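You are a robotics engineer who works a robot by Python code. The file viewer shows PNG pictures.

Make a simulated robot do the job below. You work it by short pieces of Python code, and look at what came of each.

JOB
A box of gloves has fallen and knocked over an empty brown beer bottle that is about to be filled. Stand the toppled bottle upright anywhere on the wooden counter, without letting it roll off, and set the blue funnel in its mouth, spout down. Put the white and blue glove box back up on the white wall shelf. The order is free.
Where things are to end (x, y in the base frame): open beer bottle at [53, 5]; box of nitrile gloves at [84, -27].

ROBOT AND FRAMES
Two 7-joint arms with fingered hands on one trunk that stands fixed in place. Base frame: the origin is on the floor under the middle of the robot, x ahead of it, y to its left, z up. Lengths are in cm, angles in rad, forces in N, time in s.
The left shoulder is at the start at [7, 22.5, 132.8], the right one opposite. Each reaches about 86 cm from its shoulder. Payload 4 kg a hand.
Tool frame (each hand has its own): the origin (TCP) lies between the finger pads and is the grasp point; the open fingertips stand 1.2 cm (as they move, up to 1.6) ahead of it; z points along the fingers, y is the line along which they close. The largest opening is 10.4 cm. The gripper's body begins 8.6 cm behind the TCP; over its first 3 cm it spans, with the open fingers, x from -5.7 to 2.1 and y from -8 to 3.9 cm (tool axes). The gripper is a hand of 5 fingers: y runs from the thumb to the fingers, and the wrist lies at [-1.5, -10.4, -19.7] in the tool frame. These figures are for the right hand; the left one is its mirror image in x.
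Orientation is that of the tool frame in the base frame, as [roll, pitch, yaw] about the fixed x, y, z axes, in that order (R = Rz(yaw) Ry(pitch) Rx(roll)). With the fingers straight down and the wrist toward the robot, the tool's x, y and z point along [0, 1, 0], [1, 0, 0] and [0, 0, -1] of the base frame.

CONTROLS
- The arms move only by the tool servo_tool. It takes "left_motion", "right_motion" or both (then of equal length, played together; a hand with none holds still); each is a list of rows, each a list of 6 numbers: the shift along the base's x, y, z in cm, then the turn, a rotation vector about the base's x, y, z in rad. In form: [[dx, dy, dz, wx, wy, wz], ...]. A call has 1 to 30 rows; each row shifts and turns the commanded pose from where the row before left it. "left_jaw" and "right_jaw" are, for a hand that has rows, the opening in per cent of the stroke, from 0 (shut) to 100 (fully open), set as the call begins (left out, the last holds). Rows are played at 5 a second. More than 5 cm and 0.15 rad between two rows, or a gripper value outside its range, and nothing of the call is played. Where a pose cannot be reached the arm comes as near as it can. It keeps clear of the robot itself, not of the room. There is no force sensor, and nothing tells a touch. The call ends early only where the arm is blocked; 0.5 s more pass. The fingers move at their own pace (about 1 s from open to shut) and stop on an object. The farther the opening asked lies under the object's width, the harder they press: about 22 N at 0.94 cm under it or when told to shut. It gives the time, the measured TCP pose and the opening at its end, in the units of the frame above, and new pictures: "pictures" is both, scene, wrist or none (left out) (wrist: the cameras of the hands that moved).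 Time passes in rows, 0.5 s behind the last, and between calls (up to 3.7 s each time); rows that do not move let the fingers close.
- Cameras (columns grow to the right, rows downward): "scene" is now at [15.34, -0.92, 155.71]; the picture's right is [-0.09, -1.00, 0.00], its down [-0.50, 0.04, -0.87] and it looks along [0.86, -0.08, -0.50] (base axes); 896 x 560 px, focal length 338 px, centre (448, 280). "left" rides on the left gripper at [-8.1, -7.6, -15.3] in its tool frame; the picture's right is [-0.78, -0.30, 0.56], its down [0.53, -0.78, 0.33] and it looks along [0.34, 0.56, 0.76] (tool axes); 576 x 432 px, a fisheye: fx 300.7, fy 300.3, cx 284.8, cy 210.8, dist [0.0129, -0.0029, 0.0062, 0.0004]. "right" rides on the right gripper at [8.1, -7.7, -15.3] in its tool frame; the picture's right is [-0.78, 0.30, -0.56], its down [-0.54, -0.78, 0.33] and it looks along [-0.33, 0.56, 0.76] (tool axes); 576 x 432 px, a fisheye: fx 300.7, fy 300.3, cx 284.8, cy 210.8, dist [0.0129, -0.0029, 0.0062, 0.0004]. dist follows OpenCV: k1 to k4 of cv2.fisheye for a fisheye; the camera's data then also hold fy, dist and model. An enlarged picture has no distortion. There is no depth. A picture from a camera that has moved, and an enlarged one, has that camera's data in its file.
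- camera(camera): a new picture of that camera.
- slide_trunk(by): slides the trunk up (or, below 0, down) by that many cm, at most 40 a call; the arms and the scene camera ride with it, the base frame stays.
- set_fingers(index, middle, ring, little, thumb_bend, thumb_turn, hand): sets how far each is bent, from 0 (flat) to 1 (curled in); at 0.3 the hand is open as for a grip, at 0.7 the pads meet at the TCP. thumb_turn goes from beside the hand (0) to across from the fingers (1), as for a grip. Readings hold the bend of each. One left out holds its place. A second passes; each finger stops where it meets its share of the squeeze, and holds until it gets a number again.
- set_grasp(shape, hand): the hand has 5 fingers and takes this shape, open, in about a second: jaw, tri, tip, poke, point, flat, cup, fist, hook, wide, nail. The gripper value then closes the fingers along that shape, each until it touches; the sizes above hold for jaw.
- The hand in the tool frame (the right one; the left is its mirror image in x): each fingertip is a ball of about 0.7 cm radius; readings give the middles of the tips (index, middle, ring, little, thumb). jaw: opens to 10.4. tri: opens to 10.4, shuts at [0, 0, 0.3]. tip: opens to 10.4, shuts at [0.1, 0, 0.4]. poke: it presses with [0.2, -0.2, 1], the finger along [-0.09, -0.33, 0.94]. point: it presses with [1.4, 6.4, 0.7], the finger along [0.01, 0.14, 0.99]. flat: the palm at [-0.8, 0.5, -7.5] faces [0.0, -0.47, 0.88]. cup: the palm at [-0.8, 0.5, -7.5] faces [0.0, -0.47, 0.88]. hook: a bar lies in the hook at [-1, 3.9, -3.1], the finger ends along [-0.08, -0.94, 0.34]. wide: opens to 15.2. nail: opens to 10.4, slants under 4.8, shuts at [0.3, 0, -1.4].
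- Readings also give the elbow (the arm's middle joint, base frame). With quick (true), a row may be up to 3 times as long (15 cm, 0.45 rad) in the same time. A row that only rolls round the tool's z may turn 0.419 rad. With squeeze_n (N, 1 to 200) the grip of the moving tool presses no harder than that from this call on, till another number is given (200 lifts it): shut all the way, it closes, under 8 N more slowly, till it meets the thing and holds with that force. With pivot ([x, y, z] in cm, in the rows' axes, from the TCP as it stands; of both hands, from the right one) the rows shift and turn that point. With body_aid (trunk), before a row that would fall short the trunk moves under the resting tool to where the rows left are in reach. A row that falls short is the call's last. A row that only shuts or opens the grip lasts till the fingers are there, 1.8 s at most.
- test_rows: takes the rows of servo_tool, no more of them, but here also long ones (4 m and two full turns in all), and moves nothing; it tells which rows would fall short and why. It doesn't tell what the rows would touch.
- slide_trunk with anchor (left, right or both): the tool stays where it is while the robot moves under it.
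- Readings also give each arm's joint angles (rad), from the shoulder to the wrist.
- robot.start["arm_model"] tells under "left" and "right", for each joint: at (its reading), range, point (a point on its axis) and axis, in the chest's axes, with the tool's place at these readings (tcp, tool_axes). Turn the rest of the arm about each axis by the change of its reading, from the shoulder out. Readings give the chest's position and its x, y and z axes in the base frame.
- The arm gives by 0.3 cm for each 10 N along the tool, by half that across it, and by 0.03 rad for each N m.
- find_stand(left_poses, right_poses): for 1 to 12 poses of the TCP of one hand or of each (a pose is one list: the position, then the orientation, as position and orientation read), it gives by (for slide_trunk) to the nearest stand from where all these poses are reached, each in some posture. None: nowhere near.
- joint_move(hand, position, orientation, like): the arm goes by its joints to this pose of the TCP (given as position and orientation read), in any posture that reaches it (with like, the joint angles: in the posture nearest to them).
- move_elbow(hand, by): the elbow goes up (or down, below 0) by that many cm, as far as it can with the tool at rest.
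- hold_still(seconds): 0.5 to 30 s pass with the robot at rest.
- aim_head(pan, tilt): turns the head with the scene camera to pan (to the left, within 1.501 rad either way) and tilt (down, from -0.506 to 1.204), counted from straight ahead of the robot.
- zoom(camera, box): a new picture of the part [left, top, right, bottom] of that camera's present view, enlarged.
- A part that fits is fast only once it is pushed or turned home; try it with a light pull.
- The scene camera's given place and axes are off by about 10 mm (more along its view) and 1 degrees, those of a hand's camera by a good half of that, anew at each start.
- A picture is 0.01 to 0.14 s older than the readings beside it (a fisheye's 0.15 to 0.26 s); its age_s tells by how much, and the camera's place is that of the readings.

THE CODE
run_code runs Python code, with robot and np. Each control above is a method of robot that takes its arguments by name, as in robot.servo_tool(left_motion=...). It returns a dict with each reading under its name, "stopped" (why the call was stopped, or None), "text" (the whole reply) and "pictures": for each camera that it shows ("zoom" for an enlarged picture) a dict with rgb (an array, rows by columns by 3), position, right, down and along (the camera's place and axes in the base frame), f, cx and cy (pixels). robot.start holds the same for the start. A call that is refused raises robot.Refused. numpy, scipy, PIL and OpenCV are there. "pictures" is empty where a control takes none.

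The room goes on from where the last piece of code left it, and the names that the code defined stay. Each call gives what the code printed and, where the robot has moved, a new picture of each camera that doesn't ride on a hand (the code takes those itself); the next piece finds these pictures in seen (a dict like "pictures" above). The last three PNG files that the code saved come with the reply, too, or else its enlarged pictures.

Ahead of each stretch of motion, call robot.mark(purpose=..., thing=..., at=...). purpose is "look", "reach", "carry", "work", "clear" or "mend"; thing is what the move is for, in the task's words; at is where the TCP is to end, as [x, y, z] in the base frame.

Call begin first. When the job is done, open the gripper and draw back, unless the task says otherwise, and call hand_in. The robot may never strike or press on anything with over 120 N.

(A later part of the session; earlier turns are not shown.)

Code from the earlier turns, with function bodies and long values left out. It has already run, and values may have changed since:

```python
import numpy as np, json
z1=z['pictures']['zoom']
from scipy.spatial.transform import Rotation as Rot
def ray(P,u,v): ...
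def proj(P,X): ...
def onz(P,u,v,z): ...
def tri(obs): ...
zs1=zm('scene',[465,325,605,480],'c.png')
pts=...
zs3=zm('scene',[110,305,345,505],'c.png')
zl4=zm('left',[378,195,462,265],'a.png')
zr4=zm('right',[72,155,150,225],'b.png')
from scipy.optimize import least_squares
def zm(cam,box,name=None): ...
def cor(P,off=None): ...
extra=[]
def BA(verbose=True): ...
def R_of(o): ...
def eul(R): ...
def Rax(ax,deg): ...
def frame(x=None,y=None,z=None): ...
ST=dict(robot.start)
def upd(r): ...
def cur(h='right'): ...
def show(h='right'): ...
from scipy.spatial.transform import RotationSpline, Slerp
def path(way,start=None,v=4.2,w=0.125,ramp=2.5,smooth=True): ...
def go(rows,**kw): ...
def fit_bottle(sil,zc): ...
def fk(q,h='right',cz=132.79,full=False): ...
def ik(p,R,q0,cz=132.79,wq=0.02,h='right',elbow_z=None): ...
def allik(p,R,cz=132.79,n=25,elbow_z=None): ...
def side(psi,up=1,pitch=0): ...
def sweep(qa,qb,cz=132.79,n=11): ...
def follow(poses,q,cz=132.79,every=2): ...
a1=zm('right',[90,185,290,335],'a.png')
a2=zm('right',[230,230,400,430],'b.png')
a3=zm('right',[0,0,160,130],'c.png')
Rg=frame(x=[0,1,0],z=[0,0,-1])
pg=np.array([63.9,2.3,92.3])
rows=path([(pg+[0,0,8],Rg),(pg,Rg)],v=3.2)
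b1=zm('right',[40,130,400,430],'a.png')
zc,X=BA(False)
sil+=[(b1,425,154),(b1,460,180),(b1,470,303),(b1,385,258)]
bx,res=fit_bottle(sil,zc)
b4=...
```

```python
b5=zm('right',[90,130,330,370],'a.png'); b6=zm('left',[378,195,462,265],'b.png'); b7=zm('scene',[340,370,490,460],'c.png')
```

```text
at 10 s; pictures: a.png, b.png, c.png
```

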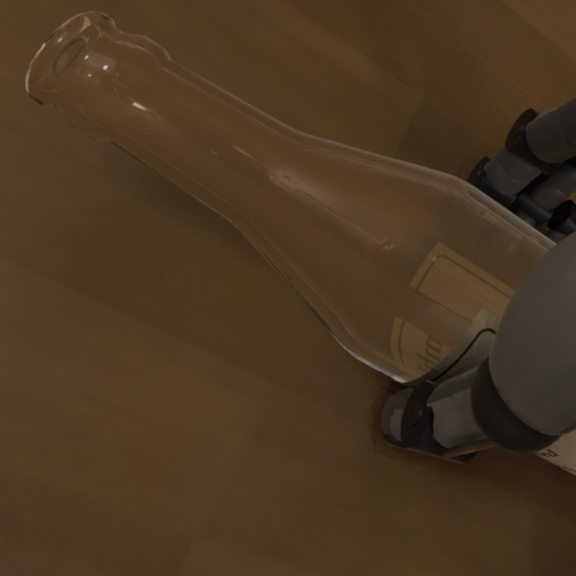

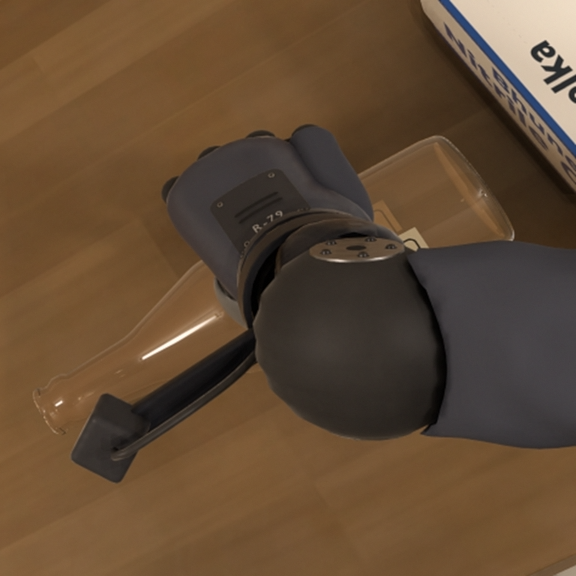

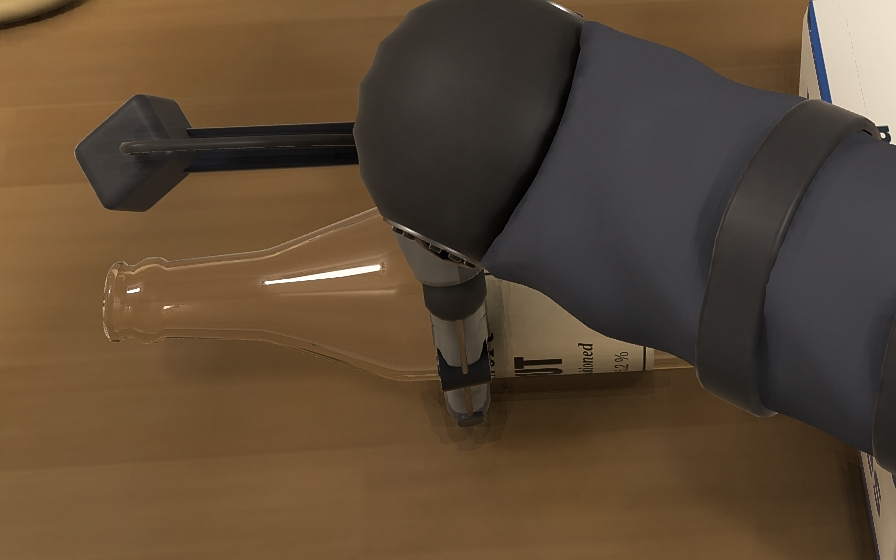

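```python
def fit_cyl(sil,mouth,m0,a0,rad=3.06):
    a0=np.array(a0,float); e1=np.cross(a0,[0.3,0.5,0.8]); e1/=np.linalg.norm(e1); e2=np.cross(a0,e1)
    def un(x): 
        a=a0+x[3]*e1+x[4]*e2; return x[:3],a/np.linalg.norm(a)
    def f(x):
        m,a=un(x); r=[]
        for P,u,v in sil:
            o,d=ray(cor(P),u,v); n=np.cross(d,a); n/=np.linalg.norm(n); r.append((abs((o-m)@n)-rad)/0.07)
        for P,u,v in mouth:
            o,d=ray(cor(P),u,v); r+=list(np.cross(m-o,d)/0.1)
        return r
    so=least_squares(f,np.r_[m0,0,0],loss='soft_l1'); m,a=un(so.x); return m,a,so.fun
m_old,a_old,res=fit_cyl(sil,[(zl4,47,408),(zr4,67,160),(z1,163,346),(a1,93,145),(b1,205,86)],[63.7,15,92.2],[0,1,0]); print(m_old,a_old*100,res)
sil2=[(b5,475,187),(b5,545,236),(b6,365,172),(b6,420,141),(b7,410,380),(b7,600,374),(b7,680,368),(b4,425,159),(b4,460,185),(b4,470,312),(b4,500,327)]
m,a,res=fit_cyl(sil2,[(b5,70,56),(b6,50,411),(b7,112,302)],[63,15,92.5],[0,1,0]); print(m,a*100,res)
p,R=cur(); mt=R.T@(m-p); at_=R.T@a; print('tool: mouth',mt,'axis',at_*100,'axis at tcp',mt-at_*(mt@at_),'base',mt-22.85*at_)
```

```text
[63.69 14.95 92.31] [-0.71 99.98  1.77] [ 0.74  0.16 -0.1  -0.18 -0.39 -0.61 -0.05 -0.17  1.3  -1.04 -0.63 -1.26
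 -0.2   2.91 -0.3  -0.39 -1.03 -2.53  4.56  2.73 -0.57 -0.72 -0.29  0.89
 -1.09 -0.03  0.1  -0.01  0.07 -0.26  0.03 -0.08 -0.02  1.08  0.32]
[63.46 14.99 92.3 ] [ 2.75 99.95 -1.37] [-0.73 -0.97  2.05  2.94 -1.19  0.21 -0.79 -0.15 -1.39  1.37  0.78  1.97
 -0.03  0.92 -1.41 -0.9  -0.6  -0.09 -0.23 -0.12]
tool: mouth [12.63 -0.54 -0.12] axis [99.96  2.47  1.37] axis at tcp [ 0.03 -0.85 -0.3 ] base [-10.21  -1.1   -0.44]
at 10 s; pictures: none, as the robot has not moved
```

```python
at_=np.array([1,0.026,0.018]); at_/=np.linalg.norm(at_); bt=mt-22.9*at_
def align(R,a_t,target):
    a=R@a_t; ax=np.cross(a,target); ang=np.arctan2(np.linalg.norm(ax),a@target)
    return Rot.from_rotvec(ax/np.linalg.norm(ax)*ang).as_matrix()@R
for psi in (55,70,85):
    Rs_=align(side(psi),at_,np.array([0,0,1.]))
    ps=np.array([53,5,89.0])-Rs_@bt
    p,R=cur()
    rows=path([(p+[0,0,5],R),(ps+[1,0,5.5],Rs_),(ps+[0,0,2.0],Rs_)],v=3,w=0.115)
    print(psi,ps,len(rows),robot.test_rows(right_motion=rows)['text'].split('\n')[0])
    lows=[]
    for pp,RR in path.poses:
        a=RR@at_; lows.append((pp+RR@bt)[2]-3.06*np.sqrt(1-a[2]**2)-89)
    print(np.array(lows))
    follow(path.poses,np.array(ST['right_joint angles']),every=4)
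```

```text
55 [53.91  4.79 99.29] 20 right hand would fall short: row 19 (row 19: the arm would meet the robot's body; short by 0.5 cm and 0.0 rad; another posture of the arm reaches the last pose; with body_aid the robot looks for a place from which the rows are in reach)
code20:14: RuntimeWarning: invalid value encountered in sqrt
  a=RR@at_; lows.append((pp+RR@bt)[2]-3.06*np.sqrt(1-a[2]**2)-89)
[0.66 1.62 3.56 5.65 5.58 5.47 5.33 5.18 5.03 4.9  4.78 4.7  4.66 4.67
 4.74 4.86 5.04 5.28  nan  nan  nan]
0 [63.96  2.36 92.18] [ 0.98  0.09 -1.27  1.13  0.38 -1.18  1.1 ] e 0.0 elb [ 34.74 -23.65 114.88] wr [ 53.55   0.9  111.92]
4 [63.85  2.41 98.47] [ 1.    0.18 -1.19  1.35  0.4  -1.24  1.18] e 0.0 elb [ 34.92 -26.7  115.63] wr [ 52.5   -1.15 117.41]
8 [ 62.25   3.05 101.69] [ 0.8   0.32 -1.05  1.62  0.23 -1.06  1.49] e 0.0 elb [ 30.59 -31.22 111.37] wr [ 47.84  -5.85 116.29]
12 [ 59.43   4.   103.74] [ 0.5   0.32 -0.88  1.78 -0.1  -0.81  1.82] e 0.0 elb [ 23.36 -31.54 105.55] wr [ 42.19  -7.66 111.92]
16 [ 56.21   4.7  104.7 ] [ 0.11  0.1  -0.61  1.78 -0.58 -0.42  2.12] e 0.0 elb [ 12.22 -24.63 100.23] wr [ 36.94  -6.6  105.63]
20 [ 53.91   4.79 101.29] [-0.13 -0.2  -0.33  1.65 -0.79  0.02  2.11] e 0.0 elb [  4.64 -15.13 100.65] wr [34.1  -5.37 99.17]
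70 [53.93  5.03 99.29] 19 every row is in reach
[0.66 1.65 3.64 5.64 5.54 5.42 5.27 5.11 4.96 4.84 4.74 4.69 4.69 4.74
 4.85 5.03 5.27 4.91 2.97 2.  ]
0 [63.96  2.36 92.18] [ 0.98  0.09 -1.27  1.13  0.38 -1.18  1.1 ] e 0.0 elb [ 34.74 -23.65 114.88] wr [ 53.55   0.9  111.92]
4 [63.82  2.43 98.59] [ 1.    0.19 -1.18  1.35  0.43 -1.23  1.15] e 0.0 elb [ 34.9  -26.96 115.67] wr [ 52.79  -1.64 117.61]
8 [ 62.     3.22 101.92] [ 0.8   0.35 -1.01  1.6   0.38 -0.98  1.38] e 0.0 elb [ 30.48 -32.05 111.6 ] wr [ 48.97  -7.59 116.54]
12 [ 58.89   4.32 103.96] [ 0.5   0.37 -0.83  1.74  0.2  -0.64  1.61] e 0.0 elb [ 23.21 -32.92 105.95] wr [ 43.97 -10.5  111.57]
16 [ 55.52   5.01 104.77] [ 0.17  0.21 -0.61  1.72  0.05 -0.2   1.71] e 0.0 elb [ 13.98 -28.11 100.98] wr [ 39.2  -10.27 104.22]
19 [ 53.93   5.03 101.29] [ 0.08  0.16 -0.58  1.62  0.03  0.    1.7 ] e 0.0 elb [ 11.2  -26.53 100.26] wr [37.43 -9.91 99.18]
85 [53.89  5.27 99.29] 19 every row is in reach
[0.66 1.64 3.61 5.64 5.55 5.42 5.27 5.12 4.98 4.86 4.77 4.72 4.72 4.77
 4.88 5.05 5.28 4.87 2.96 2.  ]
0 [63.96  2.36 92.18] [ 0.98  0.09 -1.27  1.13  0.38 -1.18  1.1 ] e 0.0 elb [ 34.74 -23.65 114.88] wr [ 53.55   0.9  111.92]
4 [63.82  2.43 98.57] [ 1.    0.19 -1.18  1.33  0.47 -1.22  1.12] e 0.0 elb [ 35.01 -26.96 115.85] wr [ 53.23  -1.86 117.79]
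8 [ 61.98   3.29 101.91] [ 0.84  0.35 -1.    1.55  0.57 -0.94  1.22] e 0.0 elb [ 31.12 -32.32 112.46] wr [ 50.82  -8.75 117.09]
12 [ 58.85   4.5  103.95] [ 0.61  0.43 -0.88  1.66  0.65 -0.56  1.3 ] e 0.0 elb [ 25.56 -34.75 108.35] wr [ 47.16 -12.74 112.11]
16 [ 55.47   5.25 104.77] [ 0.47  0.46 -0.94  1.62  0.8  -0.02  1.35] e 0.0 elb [ 21.8  -35.79 106.41] wr [ 43.44 -13.6  104.32]
19 [ 53.89   5.27 101.29] [ 0.46  0.47 -1.06  1.52  0.79  0.21  1.41] e 0.0 elb [ 21.41 -35.78 106.19] wr [ 41.82 -13.43  99.18]
at 10 s; pictures: scene
```

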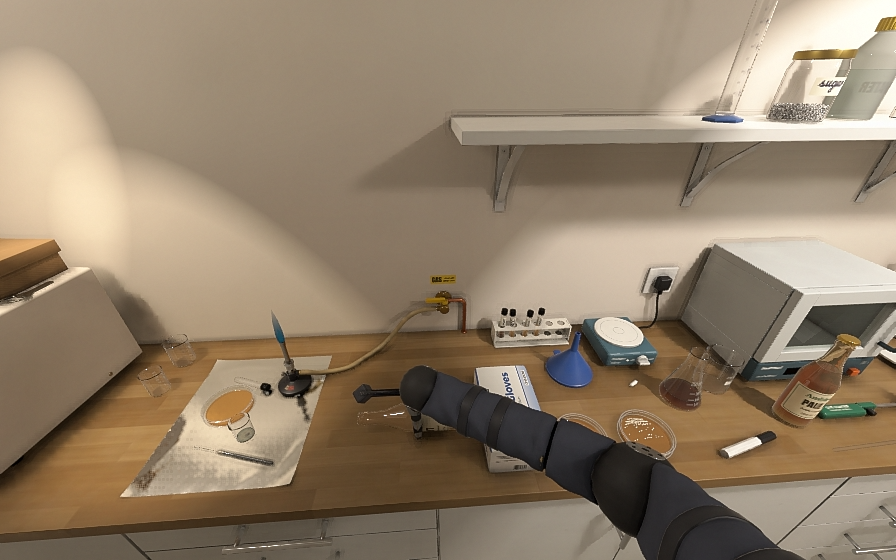

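```python
psi=78
Rs_=align(side(psi),at_,np.array([0,0,1.])); ps=np.array([53,5,89.0])-Rs_@bt
p,R=cur()
rows=path([(p+[0,0,5],R),(ps+[1,0,5.5],Rs_),(ps+[0,0,2.0],Rs_)],v=3,w=0.115)
t=robot.test_rows(right_motion=rows)['text']; print(t)
if t.startswith('every'):
    robot.mark(purpose='carry',thing='beer bottle',at=ps.round(1).tolist())
    r=go(rows,pictures='wrist')
    c1=zm('scene',[340,300,520,500],'a.png'); c2=zm('left',[370,190,480,290],'b.png'); c3=zm('right',[20,40,400,420],'c.png')
```

```text
every row is in reach
right fingertips at the last pose, as now bent (base frame): [[56.2, 5.0, 102.0], [56.2, 5.0, 100.3], [56.2, 4.6, 98.6], [57.9, 3.0, 97.1], [49.4, 6.4, 101.2]]
t 14.4 stopped None pos [53.9, 5.1, 101.25] ori [0.938, -1.536, -2.724] gap 4.7 
 bend [0.58, 0.58, 0.58, 0.45, 0.47, 1.0] tips [[0.57, 2.22, 0.38], [-1.06, 2.29, 0.38], [-2.81, 2.26, 0.14], [-4.16, 4.1, -1.18], [-0.13, -4.23, 0.29]] 
 q [0.227, 0.318, -0.756, 1.574, 0.407, 0.075, 1.541] elbow [15.8, -31.65, 102.13] chest [0.01, -0.07, 132.88]
at 14 s; pictures: scene, a.png, b.png, c.png
```

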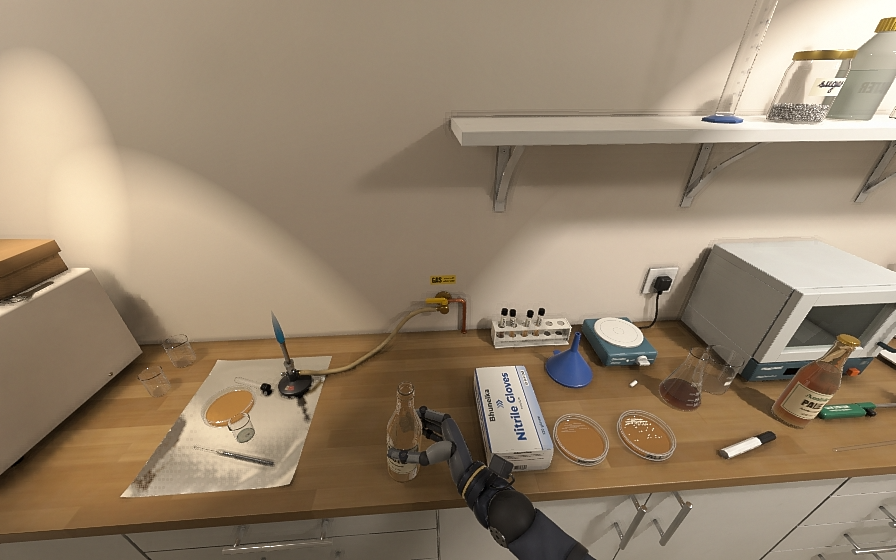

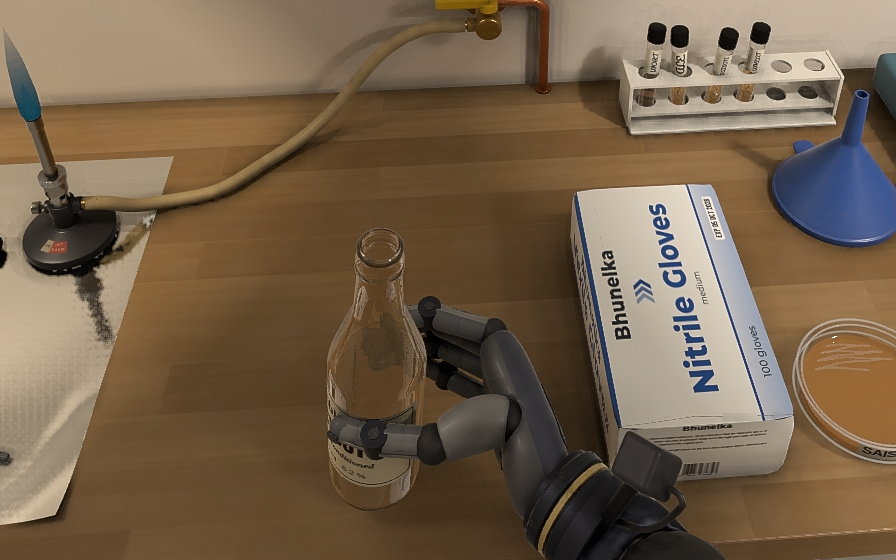

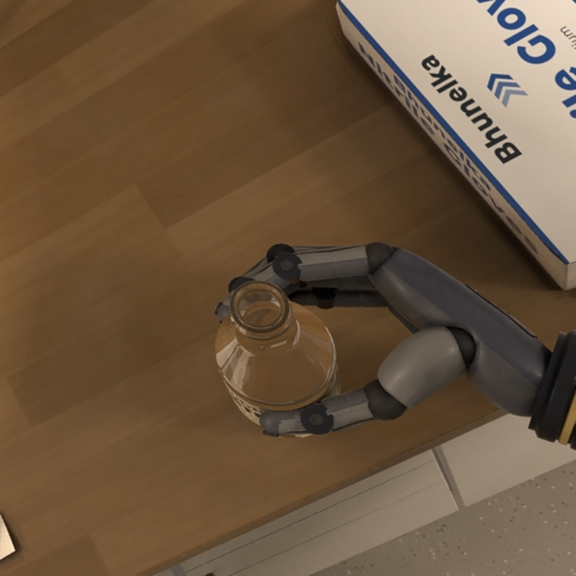

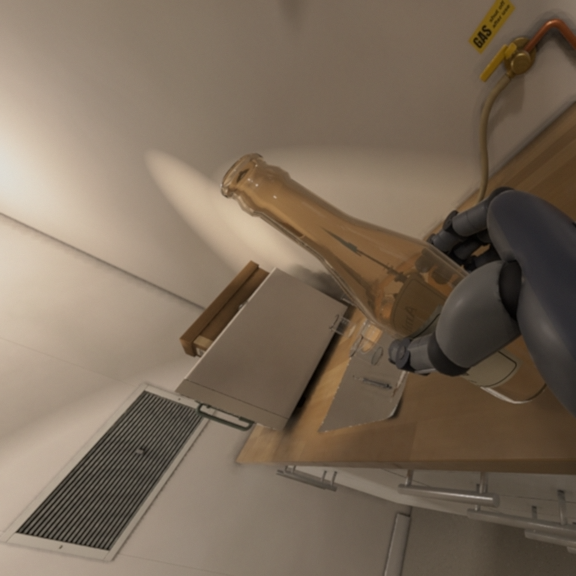

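```python
c4=zm('scene',[360,375,450,490],'a.png'); c5=zm('left',[395,225,455,285],'b.png'); c6=zm('right',[90,120,380,410],'c.png')
p,R=cur()
for P in (c4,c5,c6): print(proj(cor(P),p+R@mt),proj(cor(P),p+R@bt))
```

```text
[401.24  50.3 ] [446.33 453.59]
[213.06 241.28] [333.02 383.88]
[95.28 70.13] [573.02 361.4 ]
at 14 s; pictures: a.png, b.png, c.png
```

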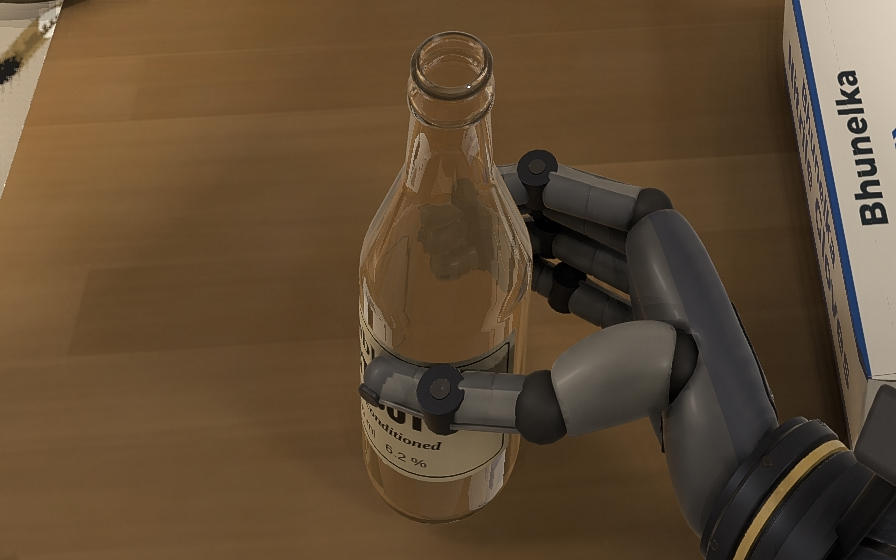

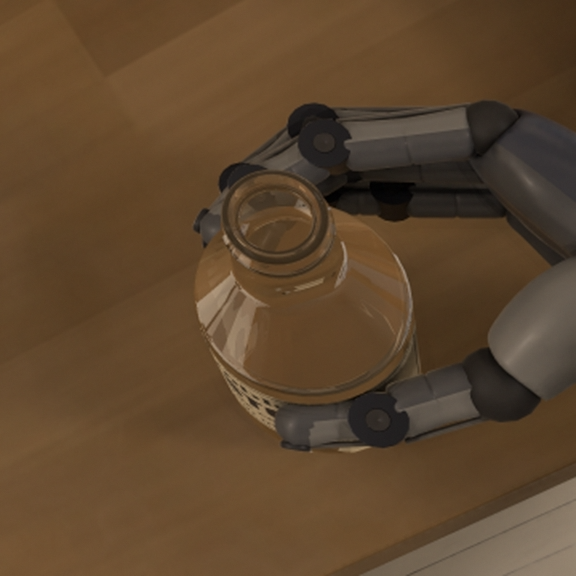

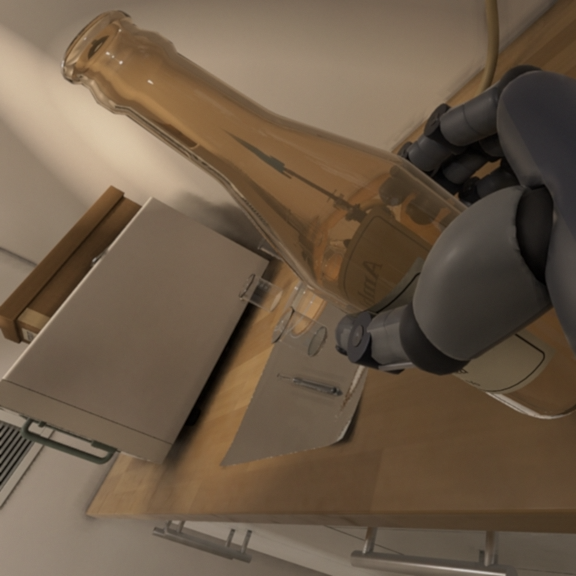

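```python
pts['mouth2']=[(c4,452,62),(c5,277,219),(c6,92,45)]
pts['mat_nl']=[(c6,221,465),(zs3,149,538)]
pts['mat_nr'].append((c6,342,438)); pts['loop'].append((c6,279,375))
zc,X=BA()
sil3=[(c4,359,275),(c4,360,340),(c4,363,450),(c4,533,270),(c4,527,350),(c4,519,450),(c5,197,318),(c5,212,360),(c5,413,305),(c5,418,345),(c6,410,163),(c6,460,203),(c6,330,298),(c6,465,380),(c6,490,395)]
m,a,res=fit_cyl(sil3,pts['mouth2'],[53,4,114],[0,0,1]); print(m,a*100,res)
p,R=cur(); mt=R.T@(m-p); at_=R.T@a; print('tool: mouth',mt,'axis',at_*100,'axis at tcp',mt-at_*(mt@at_),'base',m-23.1*a)
```

```text
cost 21.801373055837622 zc 89.54131029331484 +- 0.25140677969911956
scene [-0.42 -0.32  0.71] [-1.27 -0.87 -0.75]
left [-0.26 -0.06 -0.65] [ 0.06 -0.06 -0.1 ]
right [ 0.3  -0.04 -0.64] [ 0.15 -0.26  0.13]
box_far_left [ 72.83 -11.16  96.41] sd [0.48 0.17 0.48] [1.0, 0.6, 0.9]
box_far_line [ 73.05 -20.7   96.39] sd [0.48 0.2  0.48] [0.4, 0.4, 0.7]
box_far_right [ 72.82 -22.79  96.47] sd [0.48 0.2  0.48] [0.6, 0.6, 0.4]
box_near_left [ 51.97 -11.14  96.52] sd [0.36 0.15 0.23] [0.7, 1.4, 0.6, 1.3]
box_near_line [ 51.76 -20.62  96.72] sd [0.37 0.17 0.23] [0.6, 1.6, 2.3, 1.7]
box_near_right [ 52.05 -22.83  96.57] sd [0.37 0.17 0.24] [2.2, 0.7, 1.6, 2.9]
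funnel_tip [ 76.7  -36.25 102.45] sd [0.49 0.27 0.45] [1.2, 0.9, 1.1]
stirbar [ 71.39 -50.85  89.98] sd [0.46 0.28 0.31] [0.4, 0.9, 0.9]
tab [ 83.81 -35.81  89.76] sd [0.47 0.23 0.31] [1.7, 1.1, 1.4]
rack_fl [ 86.99 -19.01  89.51] sd [0.47 0.19 0.31] [1.6, 1.2, 0.5]
rack_fr [ 87.02 -40.44  89.54] sd [0.49 0.24 0.31] [0.5, 0.6, 0.1]
barcode [ 51.65 -16.98  91.62] sd [0.41 0.18 0.45] [1.8, 0.4, 1.5]
mat_fr [86.68 26.34 89.58] sd [0.45 0.22 0.31] [0.4, 0.7, 0.9, 0.3]
mat_fl [87.05 56.73 89.52] sd [0.44 0.34 0.28] [0.8, 1.2, 0.9, 1.6]
mat_nr [52.03 26.18 90.64] sd [0.37 0.2  0.23] [1.1, 2.8, 0.4, 2.5]
loop [61.31 48.37 89.79] sd [0.38 0.27 0.24] [0.6, 1.1, 0.9, 1.3]
shelf_ft [ 73.23  -6.76 147.93] sd [0.41 0.14 0.21] [0.2, 0.9, 1.0]
shelf_fb [ 73.63  -6.77 145.83] sd [0.41 0.14 0.21] [0.3, 0.9, 0.8]
shelf_bt [ 95.72  -6.72 147.63] sd [0.57 0.17 0.25] [1.8, 1.4, 1.5]
lab_top [62.68  3.44 95.61] sd [0.37 0.13 0.3 ] [1.7, 0.4, 1.9, 2.2]
lab_bot [62.67 -4.11 95.65] sd [0.37 0.14 0.27] [2.2, 1.0, 1.7, 1.6]
mouth [63.55 14.97 93.03] sd [0.38 0.13 0.33] [2.0, 2.9, 0.6, 1.4, 2.7]
mouth2 [ 52.67   3.3  114.11] sd [0.34 0.11 0.14] [1.6, 1.9, 0.1]
mat_nl [52.03 56.23 89.99] sd [0.39 0.41 0.32] [0.6, 0.5]
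[ 52.69   3.29 114.09] [-2.56 -8.3  99.62] [ 0.23  0.21 -0.54 -0.39 -0.22 -0.26 -1.86  0.18 -0.1   0.29  0.24 -0.22
 -2.14  0.05  0.43  0.47  0.2   0.43 -0.3   0.01 -0.08  0.04 -0.17  0.31]
tool: mouth [12.9  -0.43 -1.77] axis [99.76  2.07 -6.6 ] axis at tcp [-0.05 -0.7  -0.91] base [53.29  5.2  91.08]
at 14 s; pictures: none, as the robot has not moved
```

```python
bt=mt-23.0*at_
R2=align(R,at_,np.array([0,0,1.])); p2=np.array([53,5,89.25])-R2@bt
print(p2,p)
rows=path([(p2+[0,0,0.9],R2),(p2,R2)],v=0.6,w=0.035,ramp=1.5)
print(len(rows),robot.test_rows(right_motion=rows)['text'])
robot.mark(purpose='carry',thing='beer bottle',at=p2.round(1).tolist())
r=go(rows)
d4=zm('scene',[360,375,450,490],'a.png'); d5=zm('left',[395,225,455,285],'b.png'); d6=zm('right',[90,120,380,410],'c.png')
p,R=cur(); print('err',p-p2,Rot.from_matrix(R@R2.T).as_rotvec()*100)
for P in (d4,d5,d6): print(proj(cor(P),p+R@mt),proj(cor(P),p+R@bt))
```

```text
[53.87  5.74 99.28] [ 53.9    5.1  101.25]
5 every row is in reach
right fingertips at the last pose, as now bent (base frame): [[56.1, 5.7, 100.0], [56.2, 5.6, 98.3], [56.1, 5.2, 96.6], [57.6, 3.4, 95.3], [49.8, 6.9, 99.2]]
t 15.6 stopped None pos [53.7, 5.85, 99.83] ori [2.657, -1.506, 1.844] gap 4.67 
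 bend [0.58, 0.58, 0.58, 0.45, 0.47, 0.99] tips [[0.59, 2.3, 0.38], [-1.06, 2.29, 0.38], [-2.75, 2.3, -0.05], [-4.16, 4.1, -1.18], [0.25, -4.13, 0.3]] 
 q [0.227, 0.302, -0.752, 1.571, 0.382, 0.007, 1.506] elbow [15.49, -31.01, 101.96] chest [-0.12, 0.09, 132.73]
err [-0.17  0.11  0.55] [ 0.65 -1.11  0.31]
[403.81  90.45] [444.58 479.83]
[220.49 249.94] [330.9  386.37]
[96.11 47.71] [557.55 358.66]
at 16 s; pictures: scene, a.png, b.png, c.png
```

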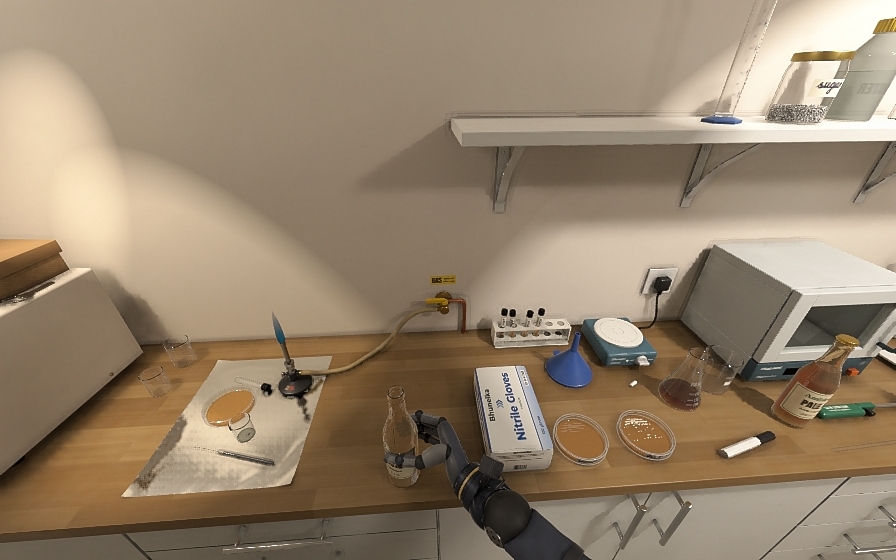

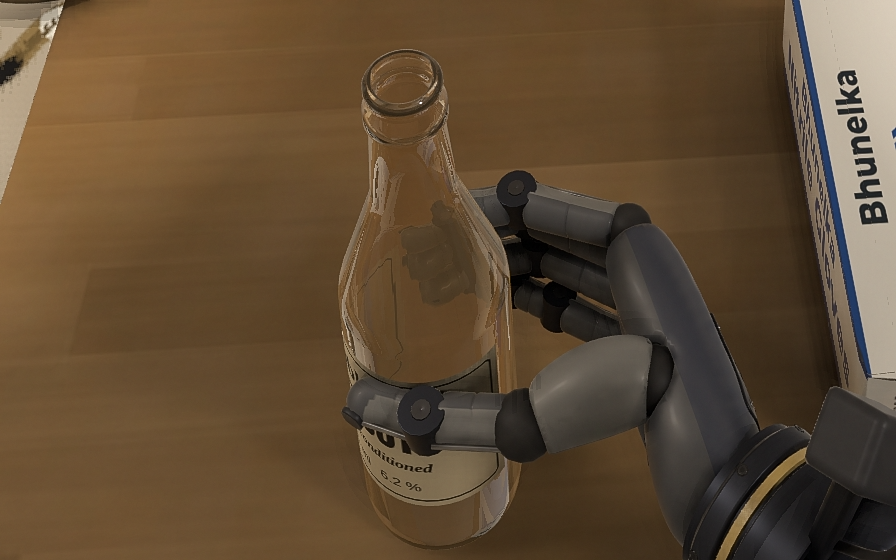

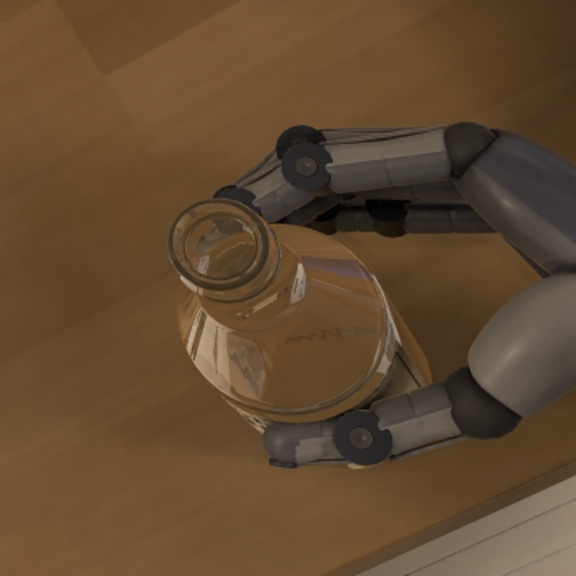

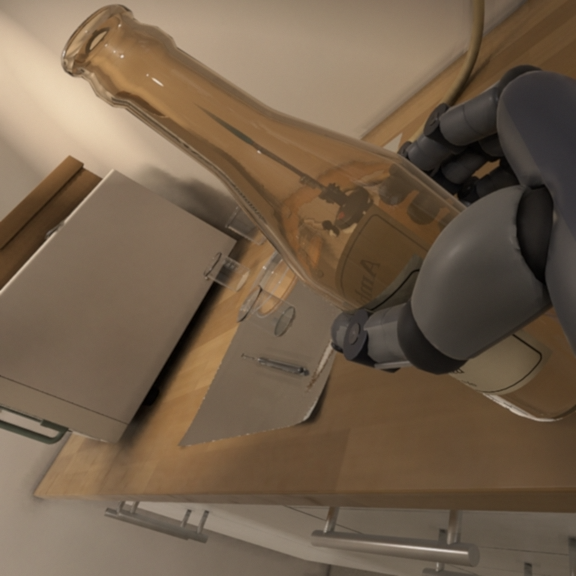

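```python
def ontool(P,u,v,x,pose=None):
    p,R=pose or cur(); o,d=ray(cor(P),u,v); o=R.T@(o-p); d=R.T@d; return o+d*(x-o[0])/d[0]
d7=zm('left',[400,225,490,300],'a.png')
for n,(u,v,x) in dict(iMCP=(470,148,0.8),iPIP=(305,166,1.3),iDIP=(235,205,1.0),tMCP=(485,402,0.3),tIP=(362,437,0.9),ttip=(283,441,0.25),lPIP=(386,215,-4)).items(): print(n,ontool(d5,u,v,x))
for n,(u,v,x) in dict(iMCP=(630,222,0.8),iPIP=(516,187,1.3),tCMC=(655,375,0),tMCP=(520,425,0.3),tIP=(421,408,0.9),ttip=(365,398,0.25),lPIP=(558,305,-4)).items(): print(n,ontool(d4,u,v,x))
for k,o in dict(iPIP=[(d4,516,187),(d5,305,166)],tIP=[(d4,421,408),(d5,362,437),(d6,352,335)],tMCP=[(d4,520,425),(d5,485,402)],iMCP=[(d4,630,222),(d5,470,148)],mouth=[(d4,402,80),(d5,218,243),(d6,92,40)]).items():
    Xx,e=tri([(cor(P),u,v) for P,u,v in o]); print(k,Xx,R.T@(Xx-p),e)
```

```text
iMCP [ 0.8   3.25 -7.99]
iPIP [ 1.3   4.11 -3.39]
iDIP [ 1.    3.64 -0.92]
tMCP [ 0.3  -4.23 -5.51]
tIP [ 0.9  -4.45 -1.94]
ttip [ 0.25 -3.9   0.39]
lPIP [-4.    3.07 -4.61]
iMCP [ 0.8   3.84 -7.7 ]
iPIP [ 1.3   4.55 -3.16]
tCMC [-0.   -1.53 -9.39]
tMCP [ 0.3  -3.97 -5.06]
tIP [ 0.9  -4.09 -1.66]
ttip [ 0.25 -3.61  0.59]
lPIP [-4.    3.18 -4.6 ]
iPIP [ 56.68   1.81 102.47] [ 2.33  3.84 -3.46] [0.03, 0.03]
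tIP [ 48.79   4.99 101.49] [ 1.69 -4.57 -1.97] [0.09, 0.07, 0.05]
tMCP [ 48.21   1.56 101.26] [ 1.26 -4.43 -5.43] [0.16, 0.16]
iMCP [ 54.79  -2.42 102.6 ] [ 2.23  2.88 -8.  ] [0.06, 0.06]
mouth [ 52.84   5.02 113.04] [13.15 -0.27 -1.74] [0.06, 0.06, 0.02]
at 16 s; pictures: a.png
```

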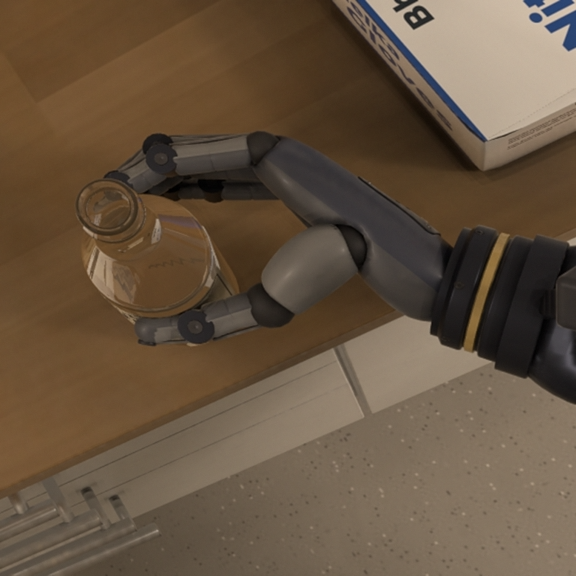

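```python
robot.mark(purpose='clear',thing='beer bottle',at=[52.5,-2,105])
r=upd(robot.set_grasp(shape='wide',hand='right')); show()
e4=zm('scene',[360,375,450,490],'a.png'); e5=zm('left',[395,215,490,300],'b.png'); e6=zm('right',[90,120,380,410],'c.png')
def Rbox(yaw,g): return Rax([0,0,1],yaw)@Rax([0,1,0],-g)@frame(y=[1,0,0],z=[0,0,-1])
for g in (10,13,16):
  for x in (77,78,79,80,81):
    Rr=Rbox(0,g); f=robot.find_stand(right_poses=[[x,-26.5,152.6]+eul(Rr)])
    print(g,x,f['text'].replace('\n',' ')[:110], round(float(np.linalg.norm(np.array([x,-26.5,152.6])+Rr@[-1.5,-10.4,-19.7]-[7,-22.5,144.5])),1))
```

```text
t 16.5 stopped None pos [53.83, 5.67, 99.33] ori [2.847, -1.504, 1.651] gap 14.68 
 bend [0.15, 0.18, 0.17, 0.04, 0.0, 1.0] tips [[0.62, 8.1, -1.33], [-1.13, 7.99, -1.11], [-2.71, 7.87, -1.3], [-4.52, 7.45, -3.43], [0.15, -8.17, -1.2]] 
 q [0.225, 0.304, -0.754, 1.567, 0.382, 0.002, 1.506] elbow [15.32, -31.2, 102.13] chest [0.01, -0.03, 132.86]
10 77 by: None 62.2
10 78 by: None 63.1
10 79 by: None 64.0
10 80 by: None 64.9
10 81 by: None 65.8
13 77 by: None 61.0
13 78 by: None 62.0
13 79 by: None 62.9
13 80 by: None 63.8
13 81 by: None 64.7
16 77 by: 10.0 59.9
16 78 by: None 60.9
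16 79 by: None 61.8
16 80 by: None 62.7
16 81 by: None 63.6
at 17 s; pictures: scene, a.png, b.png, c.png
```

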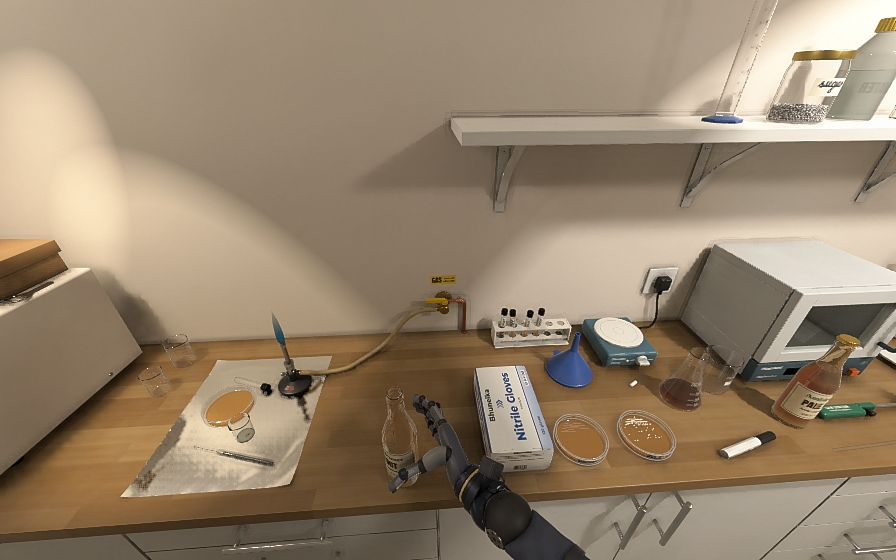

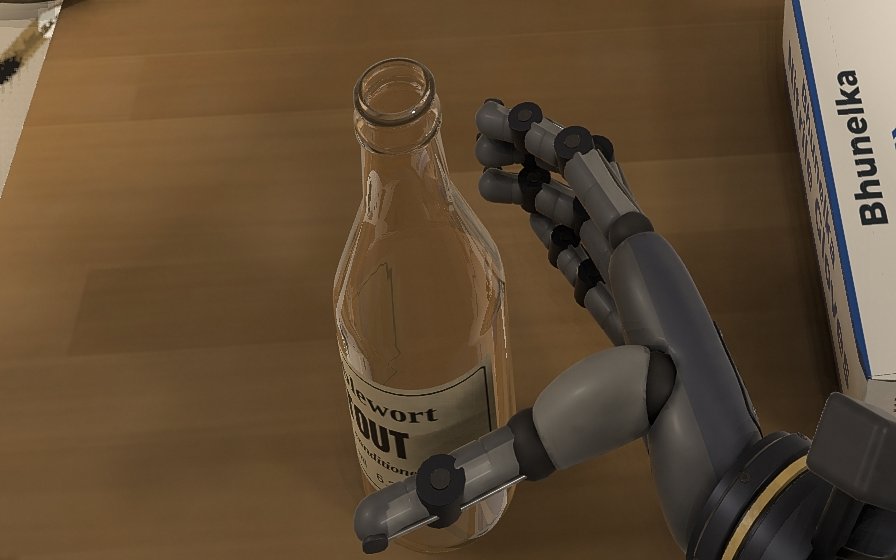

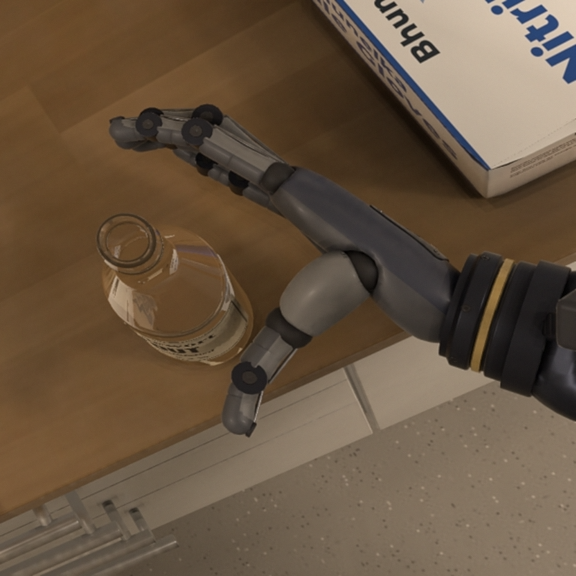

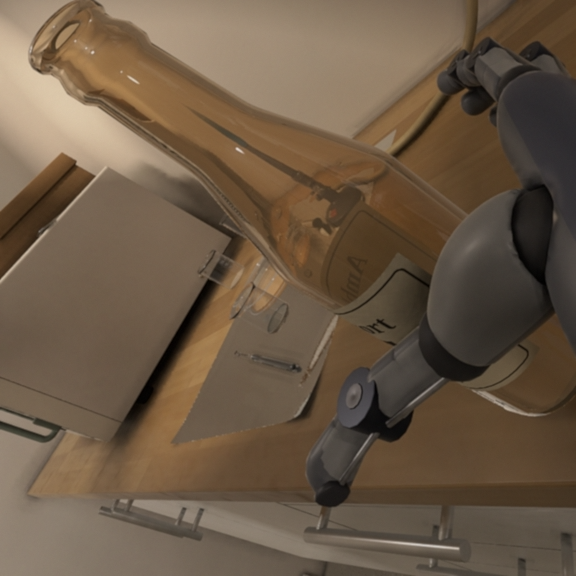

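```python
p,R=cur()
for k,o in dict(itip=[(e4,492,118),(e5,123,130)],iDIP=[(e4,525,116),(e5,148,124)],iPIP=[(e4,574,142),(e5,197,131)],iMCP=[(e4,630,232),(e5,277,178)],tCMC=[(e4,655,385),(e5,360,272)],tMCP=[(e4,530,443),(e5,287,327)],tIP=[(e4,440,478),(e5,248,377),(e6,353,396)],ttip=[(e4,375,520),(e5,238,420),(e6,330,470)],mouth=[(e4,395,89),(e5,126,241),(e6,62,35)]).items():
    Xx,e=tri([(cor(P),u,v) for P,u,v in o]); print(k,Xx,R.T@(Xx-p),e)
def longrows(way,start=None):
    W=[start or cur()]+way
    return [np.r_[W[i+1][0]-W[i][0],Rot.from_matrix(W[i+1][1]@W[i][1].T).as_rotvec()].tolist() for i in range(len(way))]
for g in (10,14):
    way=[(np.array([52,-4,106]),R),(np.array([62,-16,105]),Rbox(90,g)),(np.array([58,-26,125]),Rbox(0,g)),(np.array([62,-26,142]),Rbox(0,g))]+[(np.array([x,-26,141.0]),Rbox(0,g)) for x in np.arange(74,83,0.5)]
    print(g,robot.test_rows(right_motion=longrows(way))['text'].split('\n')[0])
```

```text
itip [ 61.87   2.72 100.17] [ 0.6   8.5  -1.22] [0.19, 0.19]
iDIP [ 61.22   1.38 100.97] [ 1.31  8.16 -2.71] [0.14, 0.14]
iPIP [ 59.37  -0.52 101.52] [ 1.74  6.77 -5.  ] [0.1, 0.1]
iMCP [ 55.14  -2.43 101.58] [ 1.69  3.04 -7.76] [0.02, 0.02]
tCMC [ 49.21  -2.93 101.46] [ 1.57 -2.65 -9.51] [0.01, 0.01]
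tMCP [48.69  1.39 99.37] [-0.22 -4.12 -5.27] [0.02, 0.02]
tIP [ 46.99   4.36 100.78] [ 1.4  -6.38 -2.83] [0.09, 0.08, 0.04]
ttip [ 45.63   6.16 100.07] [ 0.82 -8.1  -1.31] [0.47, 0.23, 0.29]
mouth [ 52.63   5.2  113.16] [13.77 -0.8  -1.59] [0.12, 0.07, 0.13]
10 right hand would fall short: row 16, 17, 18, 19, 20, 21, 22 (row 16: joint 4 at its end (1 is at the shoulder); short by 0.4 cm and 0.0 rad; the last pose is in reach with the trunk moved by 10.0 cm; with body_aid the robot looks for a place from which the rows are in reach)
14 right hand would fall short: row 20, 21, 22 (row 20: the arm is stretched; short by 0.7 cm and 0.0 rad; the last pose is in reach with the trunk moved by 5.0 cm; with body_aid the robot looks for a place from which the rows are in reach)
at 17 s; pictures: scene
```

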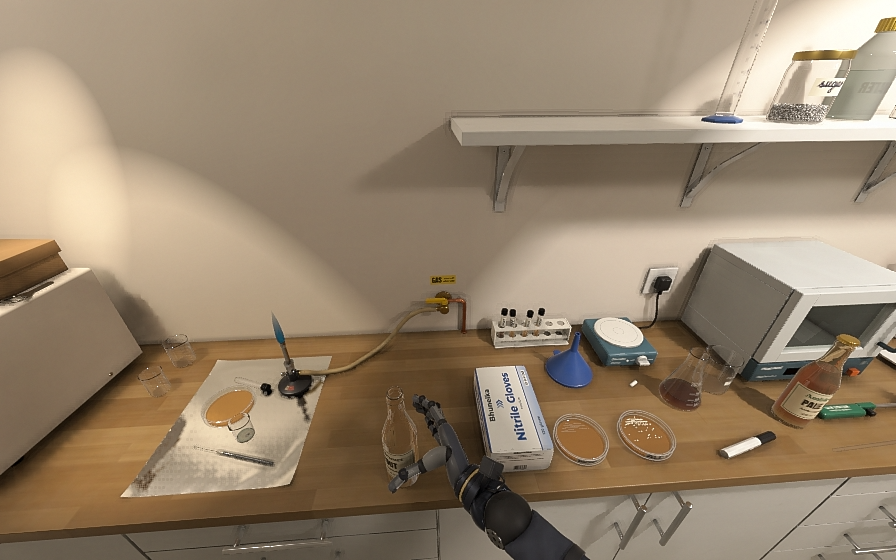

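```python
def chain(o,L,A,sg):
    P=[np.array(o,float)]
    for l,a in zip(L,A): P.append(P[-1]+l*np.array([sg*np.sin(np.radians(a)),np.cos(np.radians(a))]))
    return P
def finger(y):
    ys=[2.33,4.99,5.85,7.0,8.2]; A=np.array([[11,-11,-42],[27,7,-16],[33,12,-8],[42,20,0],[53,30,9]])
    return chain([3,-7.8],[4.65,2.6,1.6],[np.interp(y,ys,A[:,i]) for i in range(3)],1)
def thumb(b): return chain([-4.3,-5.35],[3.35,2.35],[39-80*b,48-100*b],-1)
def surf(P,g,top,r,sg):
    c,s_=np.cos(np.radians(g)),np.sin(np.radians(g)); Q=[np.array([p[0]*c+p[1]*s_,p[0]*s_-p[1]*c]) for p in P]
    best=None
    for a,b in zip(Q[:-1],Q[1:]):
        for t in np.linspace(0,1,25):
            q=a+(b-a)*t; dz=max(0,q[1]-top)
            if dz<r:
                w=sg*q[0]-np.sqrt(r*r-dz*dz)
                if best is None or w<best[0]: best=(w,np.degrees(np.arcsin(dz/r)),min(top,q[1]))
    return best,top-Q[-1][1]
for g in (-5,0,4,8,12):
  for depth in (0.8,1.3,2.0):
    out=[]
    for y in np.arange(5,8.21,0.1):
        F=finger(y); c,s_=np.cos(np.radians(g)),np.sin(np.radians(g)); top=F[-1][0]*s_-F[-1][1]*c+depth
        f_,_=surf(F,g,top,0.75,1)
        for b in np.arange(0.02,0.45,0.01):
            t_,dt=surf(thumb(b),g,top,0.82,-1)
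            if t_ and dt>0.6 and abs(t_[0]+f_[0]-11.55)<0.05: out.append((max(t_[1],f_[1]),y,b,t_[1],f_[1],dt,top,(f_[0]-t_[0])/2))
    print(g,depth,np.array(min(out)) if out else None)
```

```text
-5 0.8 [15.11  7.8   0.35 15.11  0.    0.72  0.97  1.38]
-5 1.3 [17.11  7.9   0.33 17.11  2.5   1.23  1.53  1.46]
-5 2.0 [22.2   8.2   0.26 22.12 22.2   1.91  2.44  1.44]
0 0.8 [9.35 8.2  0.33 7.79 9.35 2.16 1.97 1.58]
0 1.3 [12.96  8.2   0.3  12.96 11.43  2.59  2.47  1.54]
0 2.0 [26.89  8.2   0.11 26.89 26.18  2.59  3.17  1.14]
4 0.8 [13.44  7.9   0.25 13.44  8.97  2.71  2.28  1.21]
4 1.3 [19.06  7.8   0.16 19.06 11.1   2.84  2.7   1.03]
4 2.0 None
8 0.8 [17.06  8.2   0.21 16.87 17.06  3.88  3.11  1.22]
8 1.3 None
8 2.0 None
12 0.8 None
12 1.3 None
12 2.0 None
at 17 s; pictures: none, as the robot has not moved
```

```python
extra[:]=[lambda off,zc,X:[(zc-90.0)/0.12]]
pts['mouth3']=[(e4,395,89),(e5,126,241),(e6,62,35)]
zc,X=BA(False); print(zc); 
for k in X: 
    if k.startswith(('box','shelf','funnel','mouth3')): print(k,X[k])
def hand_spheres(tips):
    S=[]
    for t,x in zip(tips[:4],[0.9,-1.0,-2.8,-4.5]):
        t=np.array(t); m=np.array([x,3,-7.8]); mid=(m+t)/2+np.array([0,0.9,-0.4])
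        S+=[(t,0.8),(m,1.2),(mid,0.95),((mid+t)/2,0.9),((mid+m)/2,0.95)]
    t=np.array(tips[4]); m=np.array([0,-4.3,-5.3]); S+=[(t,0.8),(m,1.2),((t+m)/2,1.0),(np.array([0,-3.4,-7.5]),1.7)]
    for x in (-4.2,-1.5,0.7):
        for y,z in ((1.2,-9),(-1,-10.5),(-3,-11.8)): S.append((np.array([x,y,z]),1.7))
    S+=[(np.array([-1.5,-5.5,-13.2]),3.4),(np.array([-1.5,-7.5,-15.8]),3.6),(np.array([-1.5,-10.4,-19.7]),4.2),(np.array([8.1,-7.7,-15.3])-1.2*np.array([-0.33,0.56,0.76]),2.4),(np.array([5,-8,-16]),1.2)]
    return S
def d_box(c,lo,hi): return np.linalg.norm(np.maximum(0,np.maximum(np.array(lo)-c,c-np.array(hi))))
def d_rev(c,xy,prof):
    r=np.hypot(c[0]-xy[0],c[1]-xy[1]); zs=np.linspace(prof[0][0],prof[-1][0],60); rs=np.interp(zs,*np.array(prof).T)
    return np.min(np.hypot(np.maximum(0,r-rs),c[2]-zs))
BOT=np.array([52.65,5.2])
OBS={'bottle':lambda c:d_rev(c,BOT,[(90,3.1),(103,3.1),(107.5,1.6),(113.1,1.35)]),
 'box':lambda c:d_box(c,[51.8,-22.9,90],[73,-11.1,96.7]),
 'counter':lambda c:d_box(c,[46.3,-200,0],[96,200,90]),
 'shelf':lambda c:d_box(c,[73.2,-200,145.8],[96,-6.7,148.2]),
 'funnel':lambda c:d_rev(c,[76.7,-36.25],[(90,5.6),(90.6,5.6),(98,0.95),(102.7,0.6)])}
def clear(poses,tips=None,obs=None):
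    S=hand_spheres(tips or ST['right_fingertips'])
    for k,f in OBS.items():
        if obs and k not in obs: continue
        print(k,np.array([min(f(p+R@c)-r for c,r in S) for p,R in poses]).round(1))
p,R=cur(); RB=Rbox(90,4); pb=np.array([61.9,-17.3,102.0])
rows=path([(p-R[:,2]*5.0+[0,0,4.2],R),(np.array([56.5,-10,106]),Slerp([0,1],Rot.from_matrix([R,RB]))(0.4).as_matrix()),(pb,RB)],v=3.5,w=0.135)
clear(path.poses,obs=['bottle','box','counter']); print(len(rows),robot.test_rows(right_motion=rows)['text'])
follow(path.poses,np.array(ST['right_joint angles']),every=3)
```

```text
89.89561743201932
box_far_left [ 72.71 -11.19  96.56]
box_far_line [ 72.93 -20.72  96.55]
box_far_right [ 72.7  -22.81  96.63]
box_near_left [ 51.92 -11.19  96.57]
box_near_line [ 51.71 -20.67  96.76]
box_near_right [ 52.   -22.88  96.61]
funnel_tip [ 76.58 -36.25 102.6 ]
shelf_ft [ 73.12  -6.79 147.99]
shelf_fb [ 73.52  -6.8  145.89]
shelf_bt [ 95.52  -6.74 147.72]
mouth3 [ 52.6    5.15 113.15]
bottle [ 1.3  2.   3.2  5.2  6.6  8.1  9.8 11.6 13.4 14.1 14.3 14.4 14.5 14.5
 14.3 14.1 13.8 13.5 13.2 13.1 13. ]
box [4.7 4.2 3.1 2.7 3.3 4.5 5.7 6.9 7.1 6.6 6.2 6.  5.9 5.8 5.8 5.7 5.7 5.7
 5.8 5.7 5.7]
counter [ 4.   4.9  6.5  8.6  9.9 11.1 12.4 13.1 13.  12.9 12.8 12.7 12.6 12.5
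 12.5 12.4 12.3 12.2 12.  11.9 11.8]
20 every row is in reach
right fingertips at the last pose, as now bent (base frame): [[61.3, -9.0, 104.1], [63.0, -9.0, 103.9], [64.7, -9.1, 104.3], [66.4, -9.9, 106.0], [61.9, -25.6, 103.0]]
0 [53.83  5.67 99.33] [ 0.22  0.3  -0.75  1.57  0.38  0.    1.51] e 0.0 elb [ 15.52 -31.02 102.02] wr [ 39.44 -11.44  98.9 ]
3 [ 52.77   0.72 103.87] [ 0.2   0.47 -0.7   1.78  0.44 -0.09  1.56] e 0.0 elb [ 14.4  -36.13 103.61] wr [ 38.43 -16.44 103.46]
6 [ 54.05  -5.12 105.41] [ 0.73  0.85 -1.25  1.69  0.42  0.21  1.76] e 0.0 elb [ 23.03 -45.97 115.95] wr [ 44.31 -25.18 107.01]
9 [ 56.27  -9.58 105.99] [ 1.16  0.88 -1.64  1.49  0.11  0.52  1.98] e 0.0 elb [ 27.59 -46.67 123.66] wr [ 51.08 -30.74 111.02]
12 [ 57.99 -12.71 105.72] [ 1.36  0.81 -1.79  1.28 -0.14  0.78  1.98] e 0.0 elb [ 30.6  -44.94 127.19] wr [ 56.58 -32.99 115.06]
15 [ 59.68 -15.33 104.68] [ 1.46  0.7  -1.87  1.11 -0.34  0.97  1.85] e 0.0 elb [ 33.17 -42.37 129.37] wr [ 60.69 -32.86 118.53]
18 [ 61.35 -17.02 102.82] [ 1.53  0.6  -1.94  1.01 -0.53  1.05  1.68] e 0.0 elb [ 35.19 -39.63 130.89] wr [ 63.03 -30.4  120.66]
20 [ 61.9 -17.3 102. ] [ 1.54  0.57 -1.96  1.01 -0.59  1.04  1.63] e 0.0 elb [ 35.73 -38.75 131.28] wr [ 63.39 -29.09 120.94]
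at 17 s; pictures: scene
```

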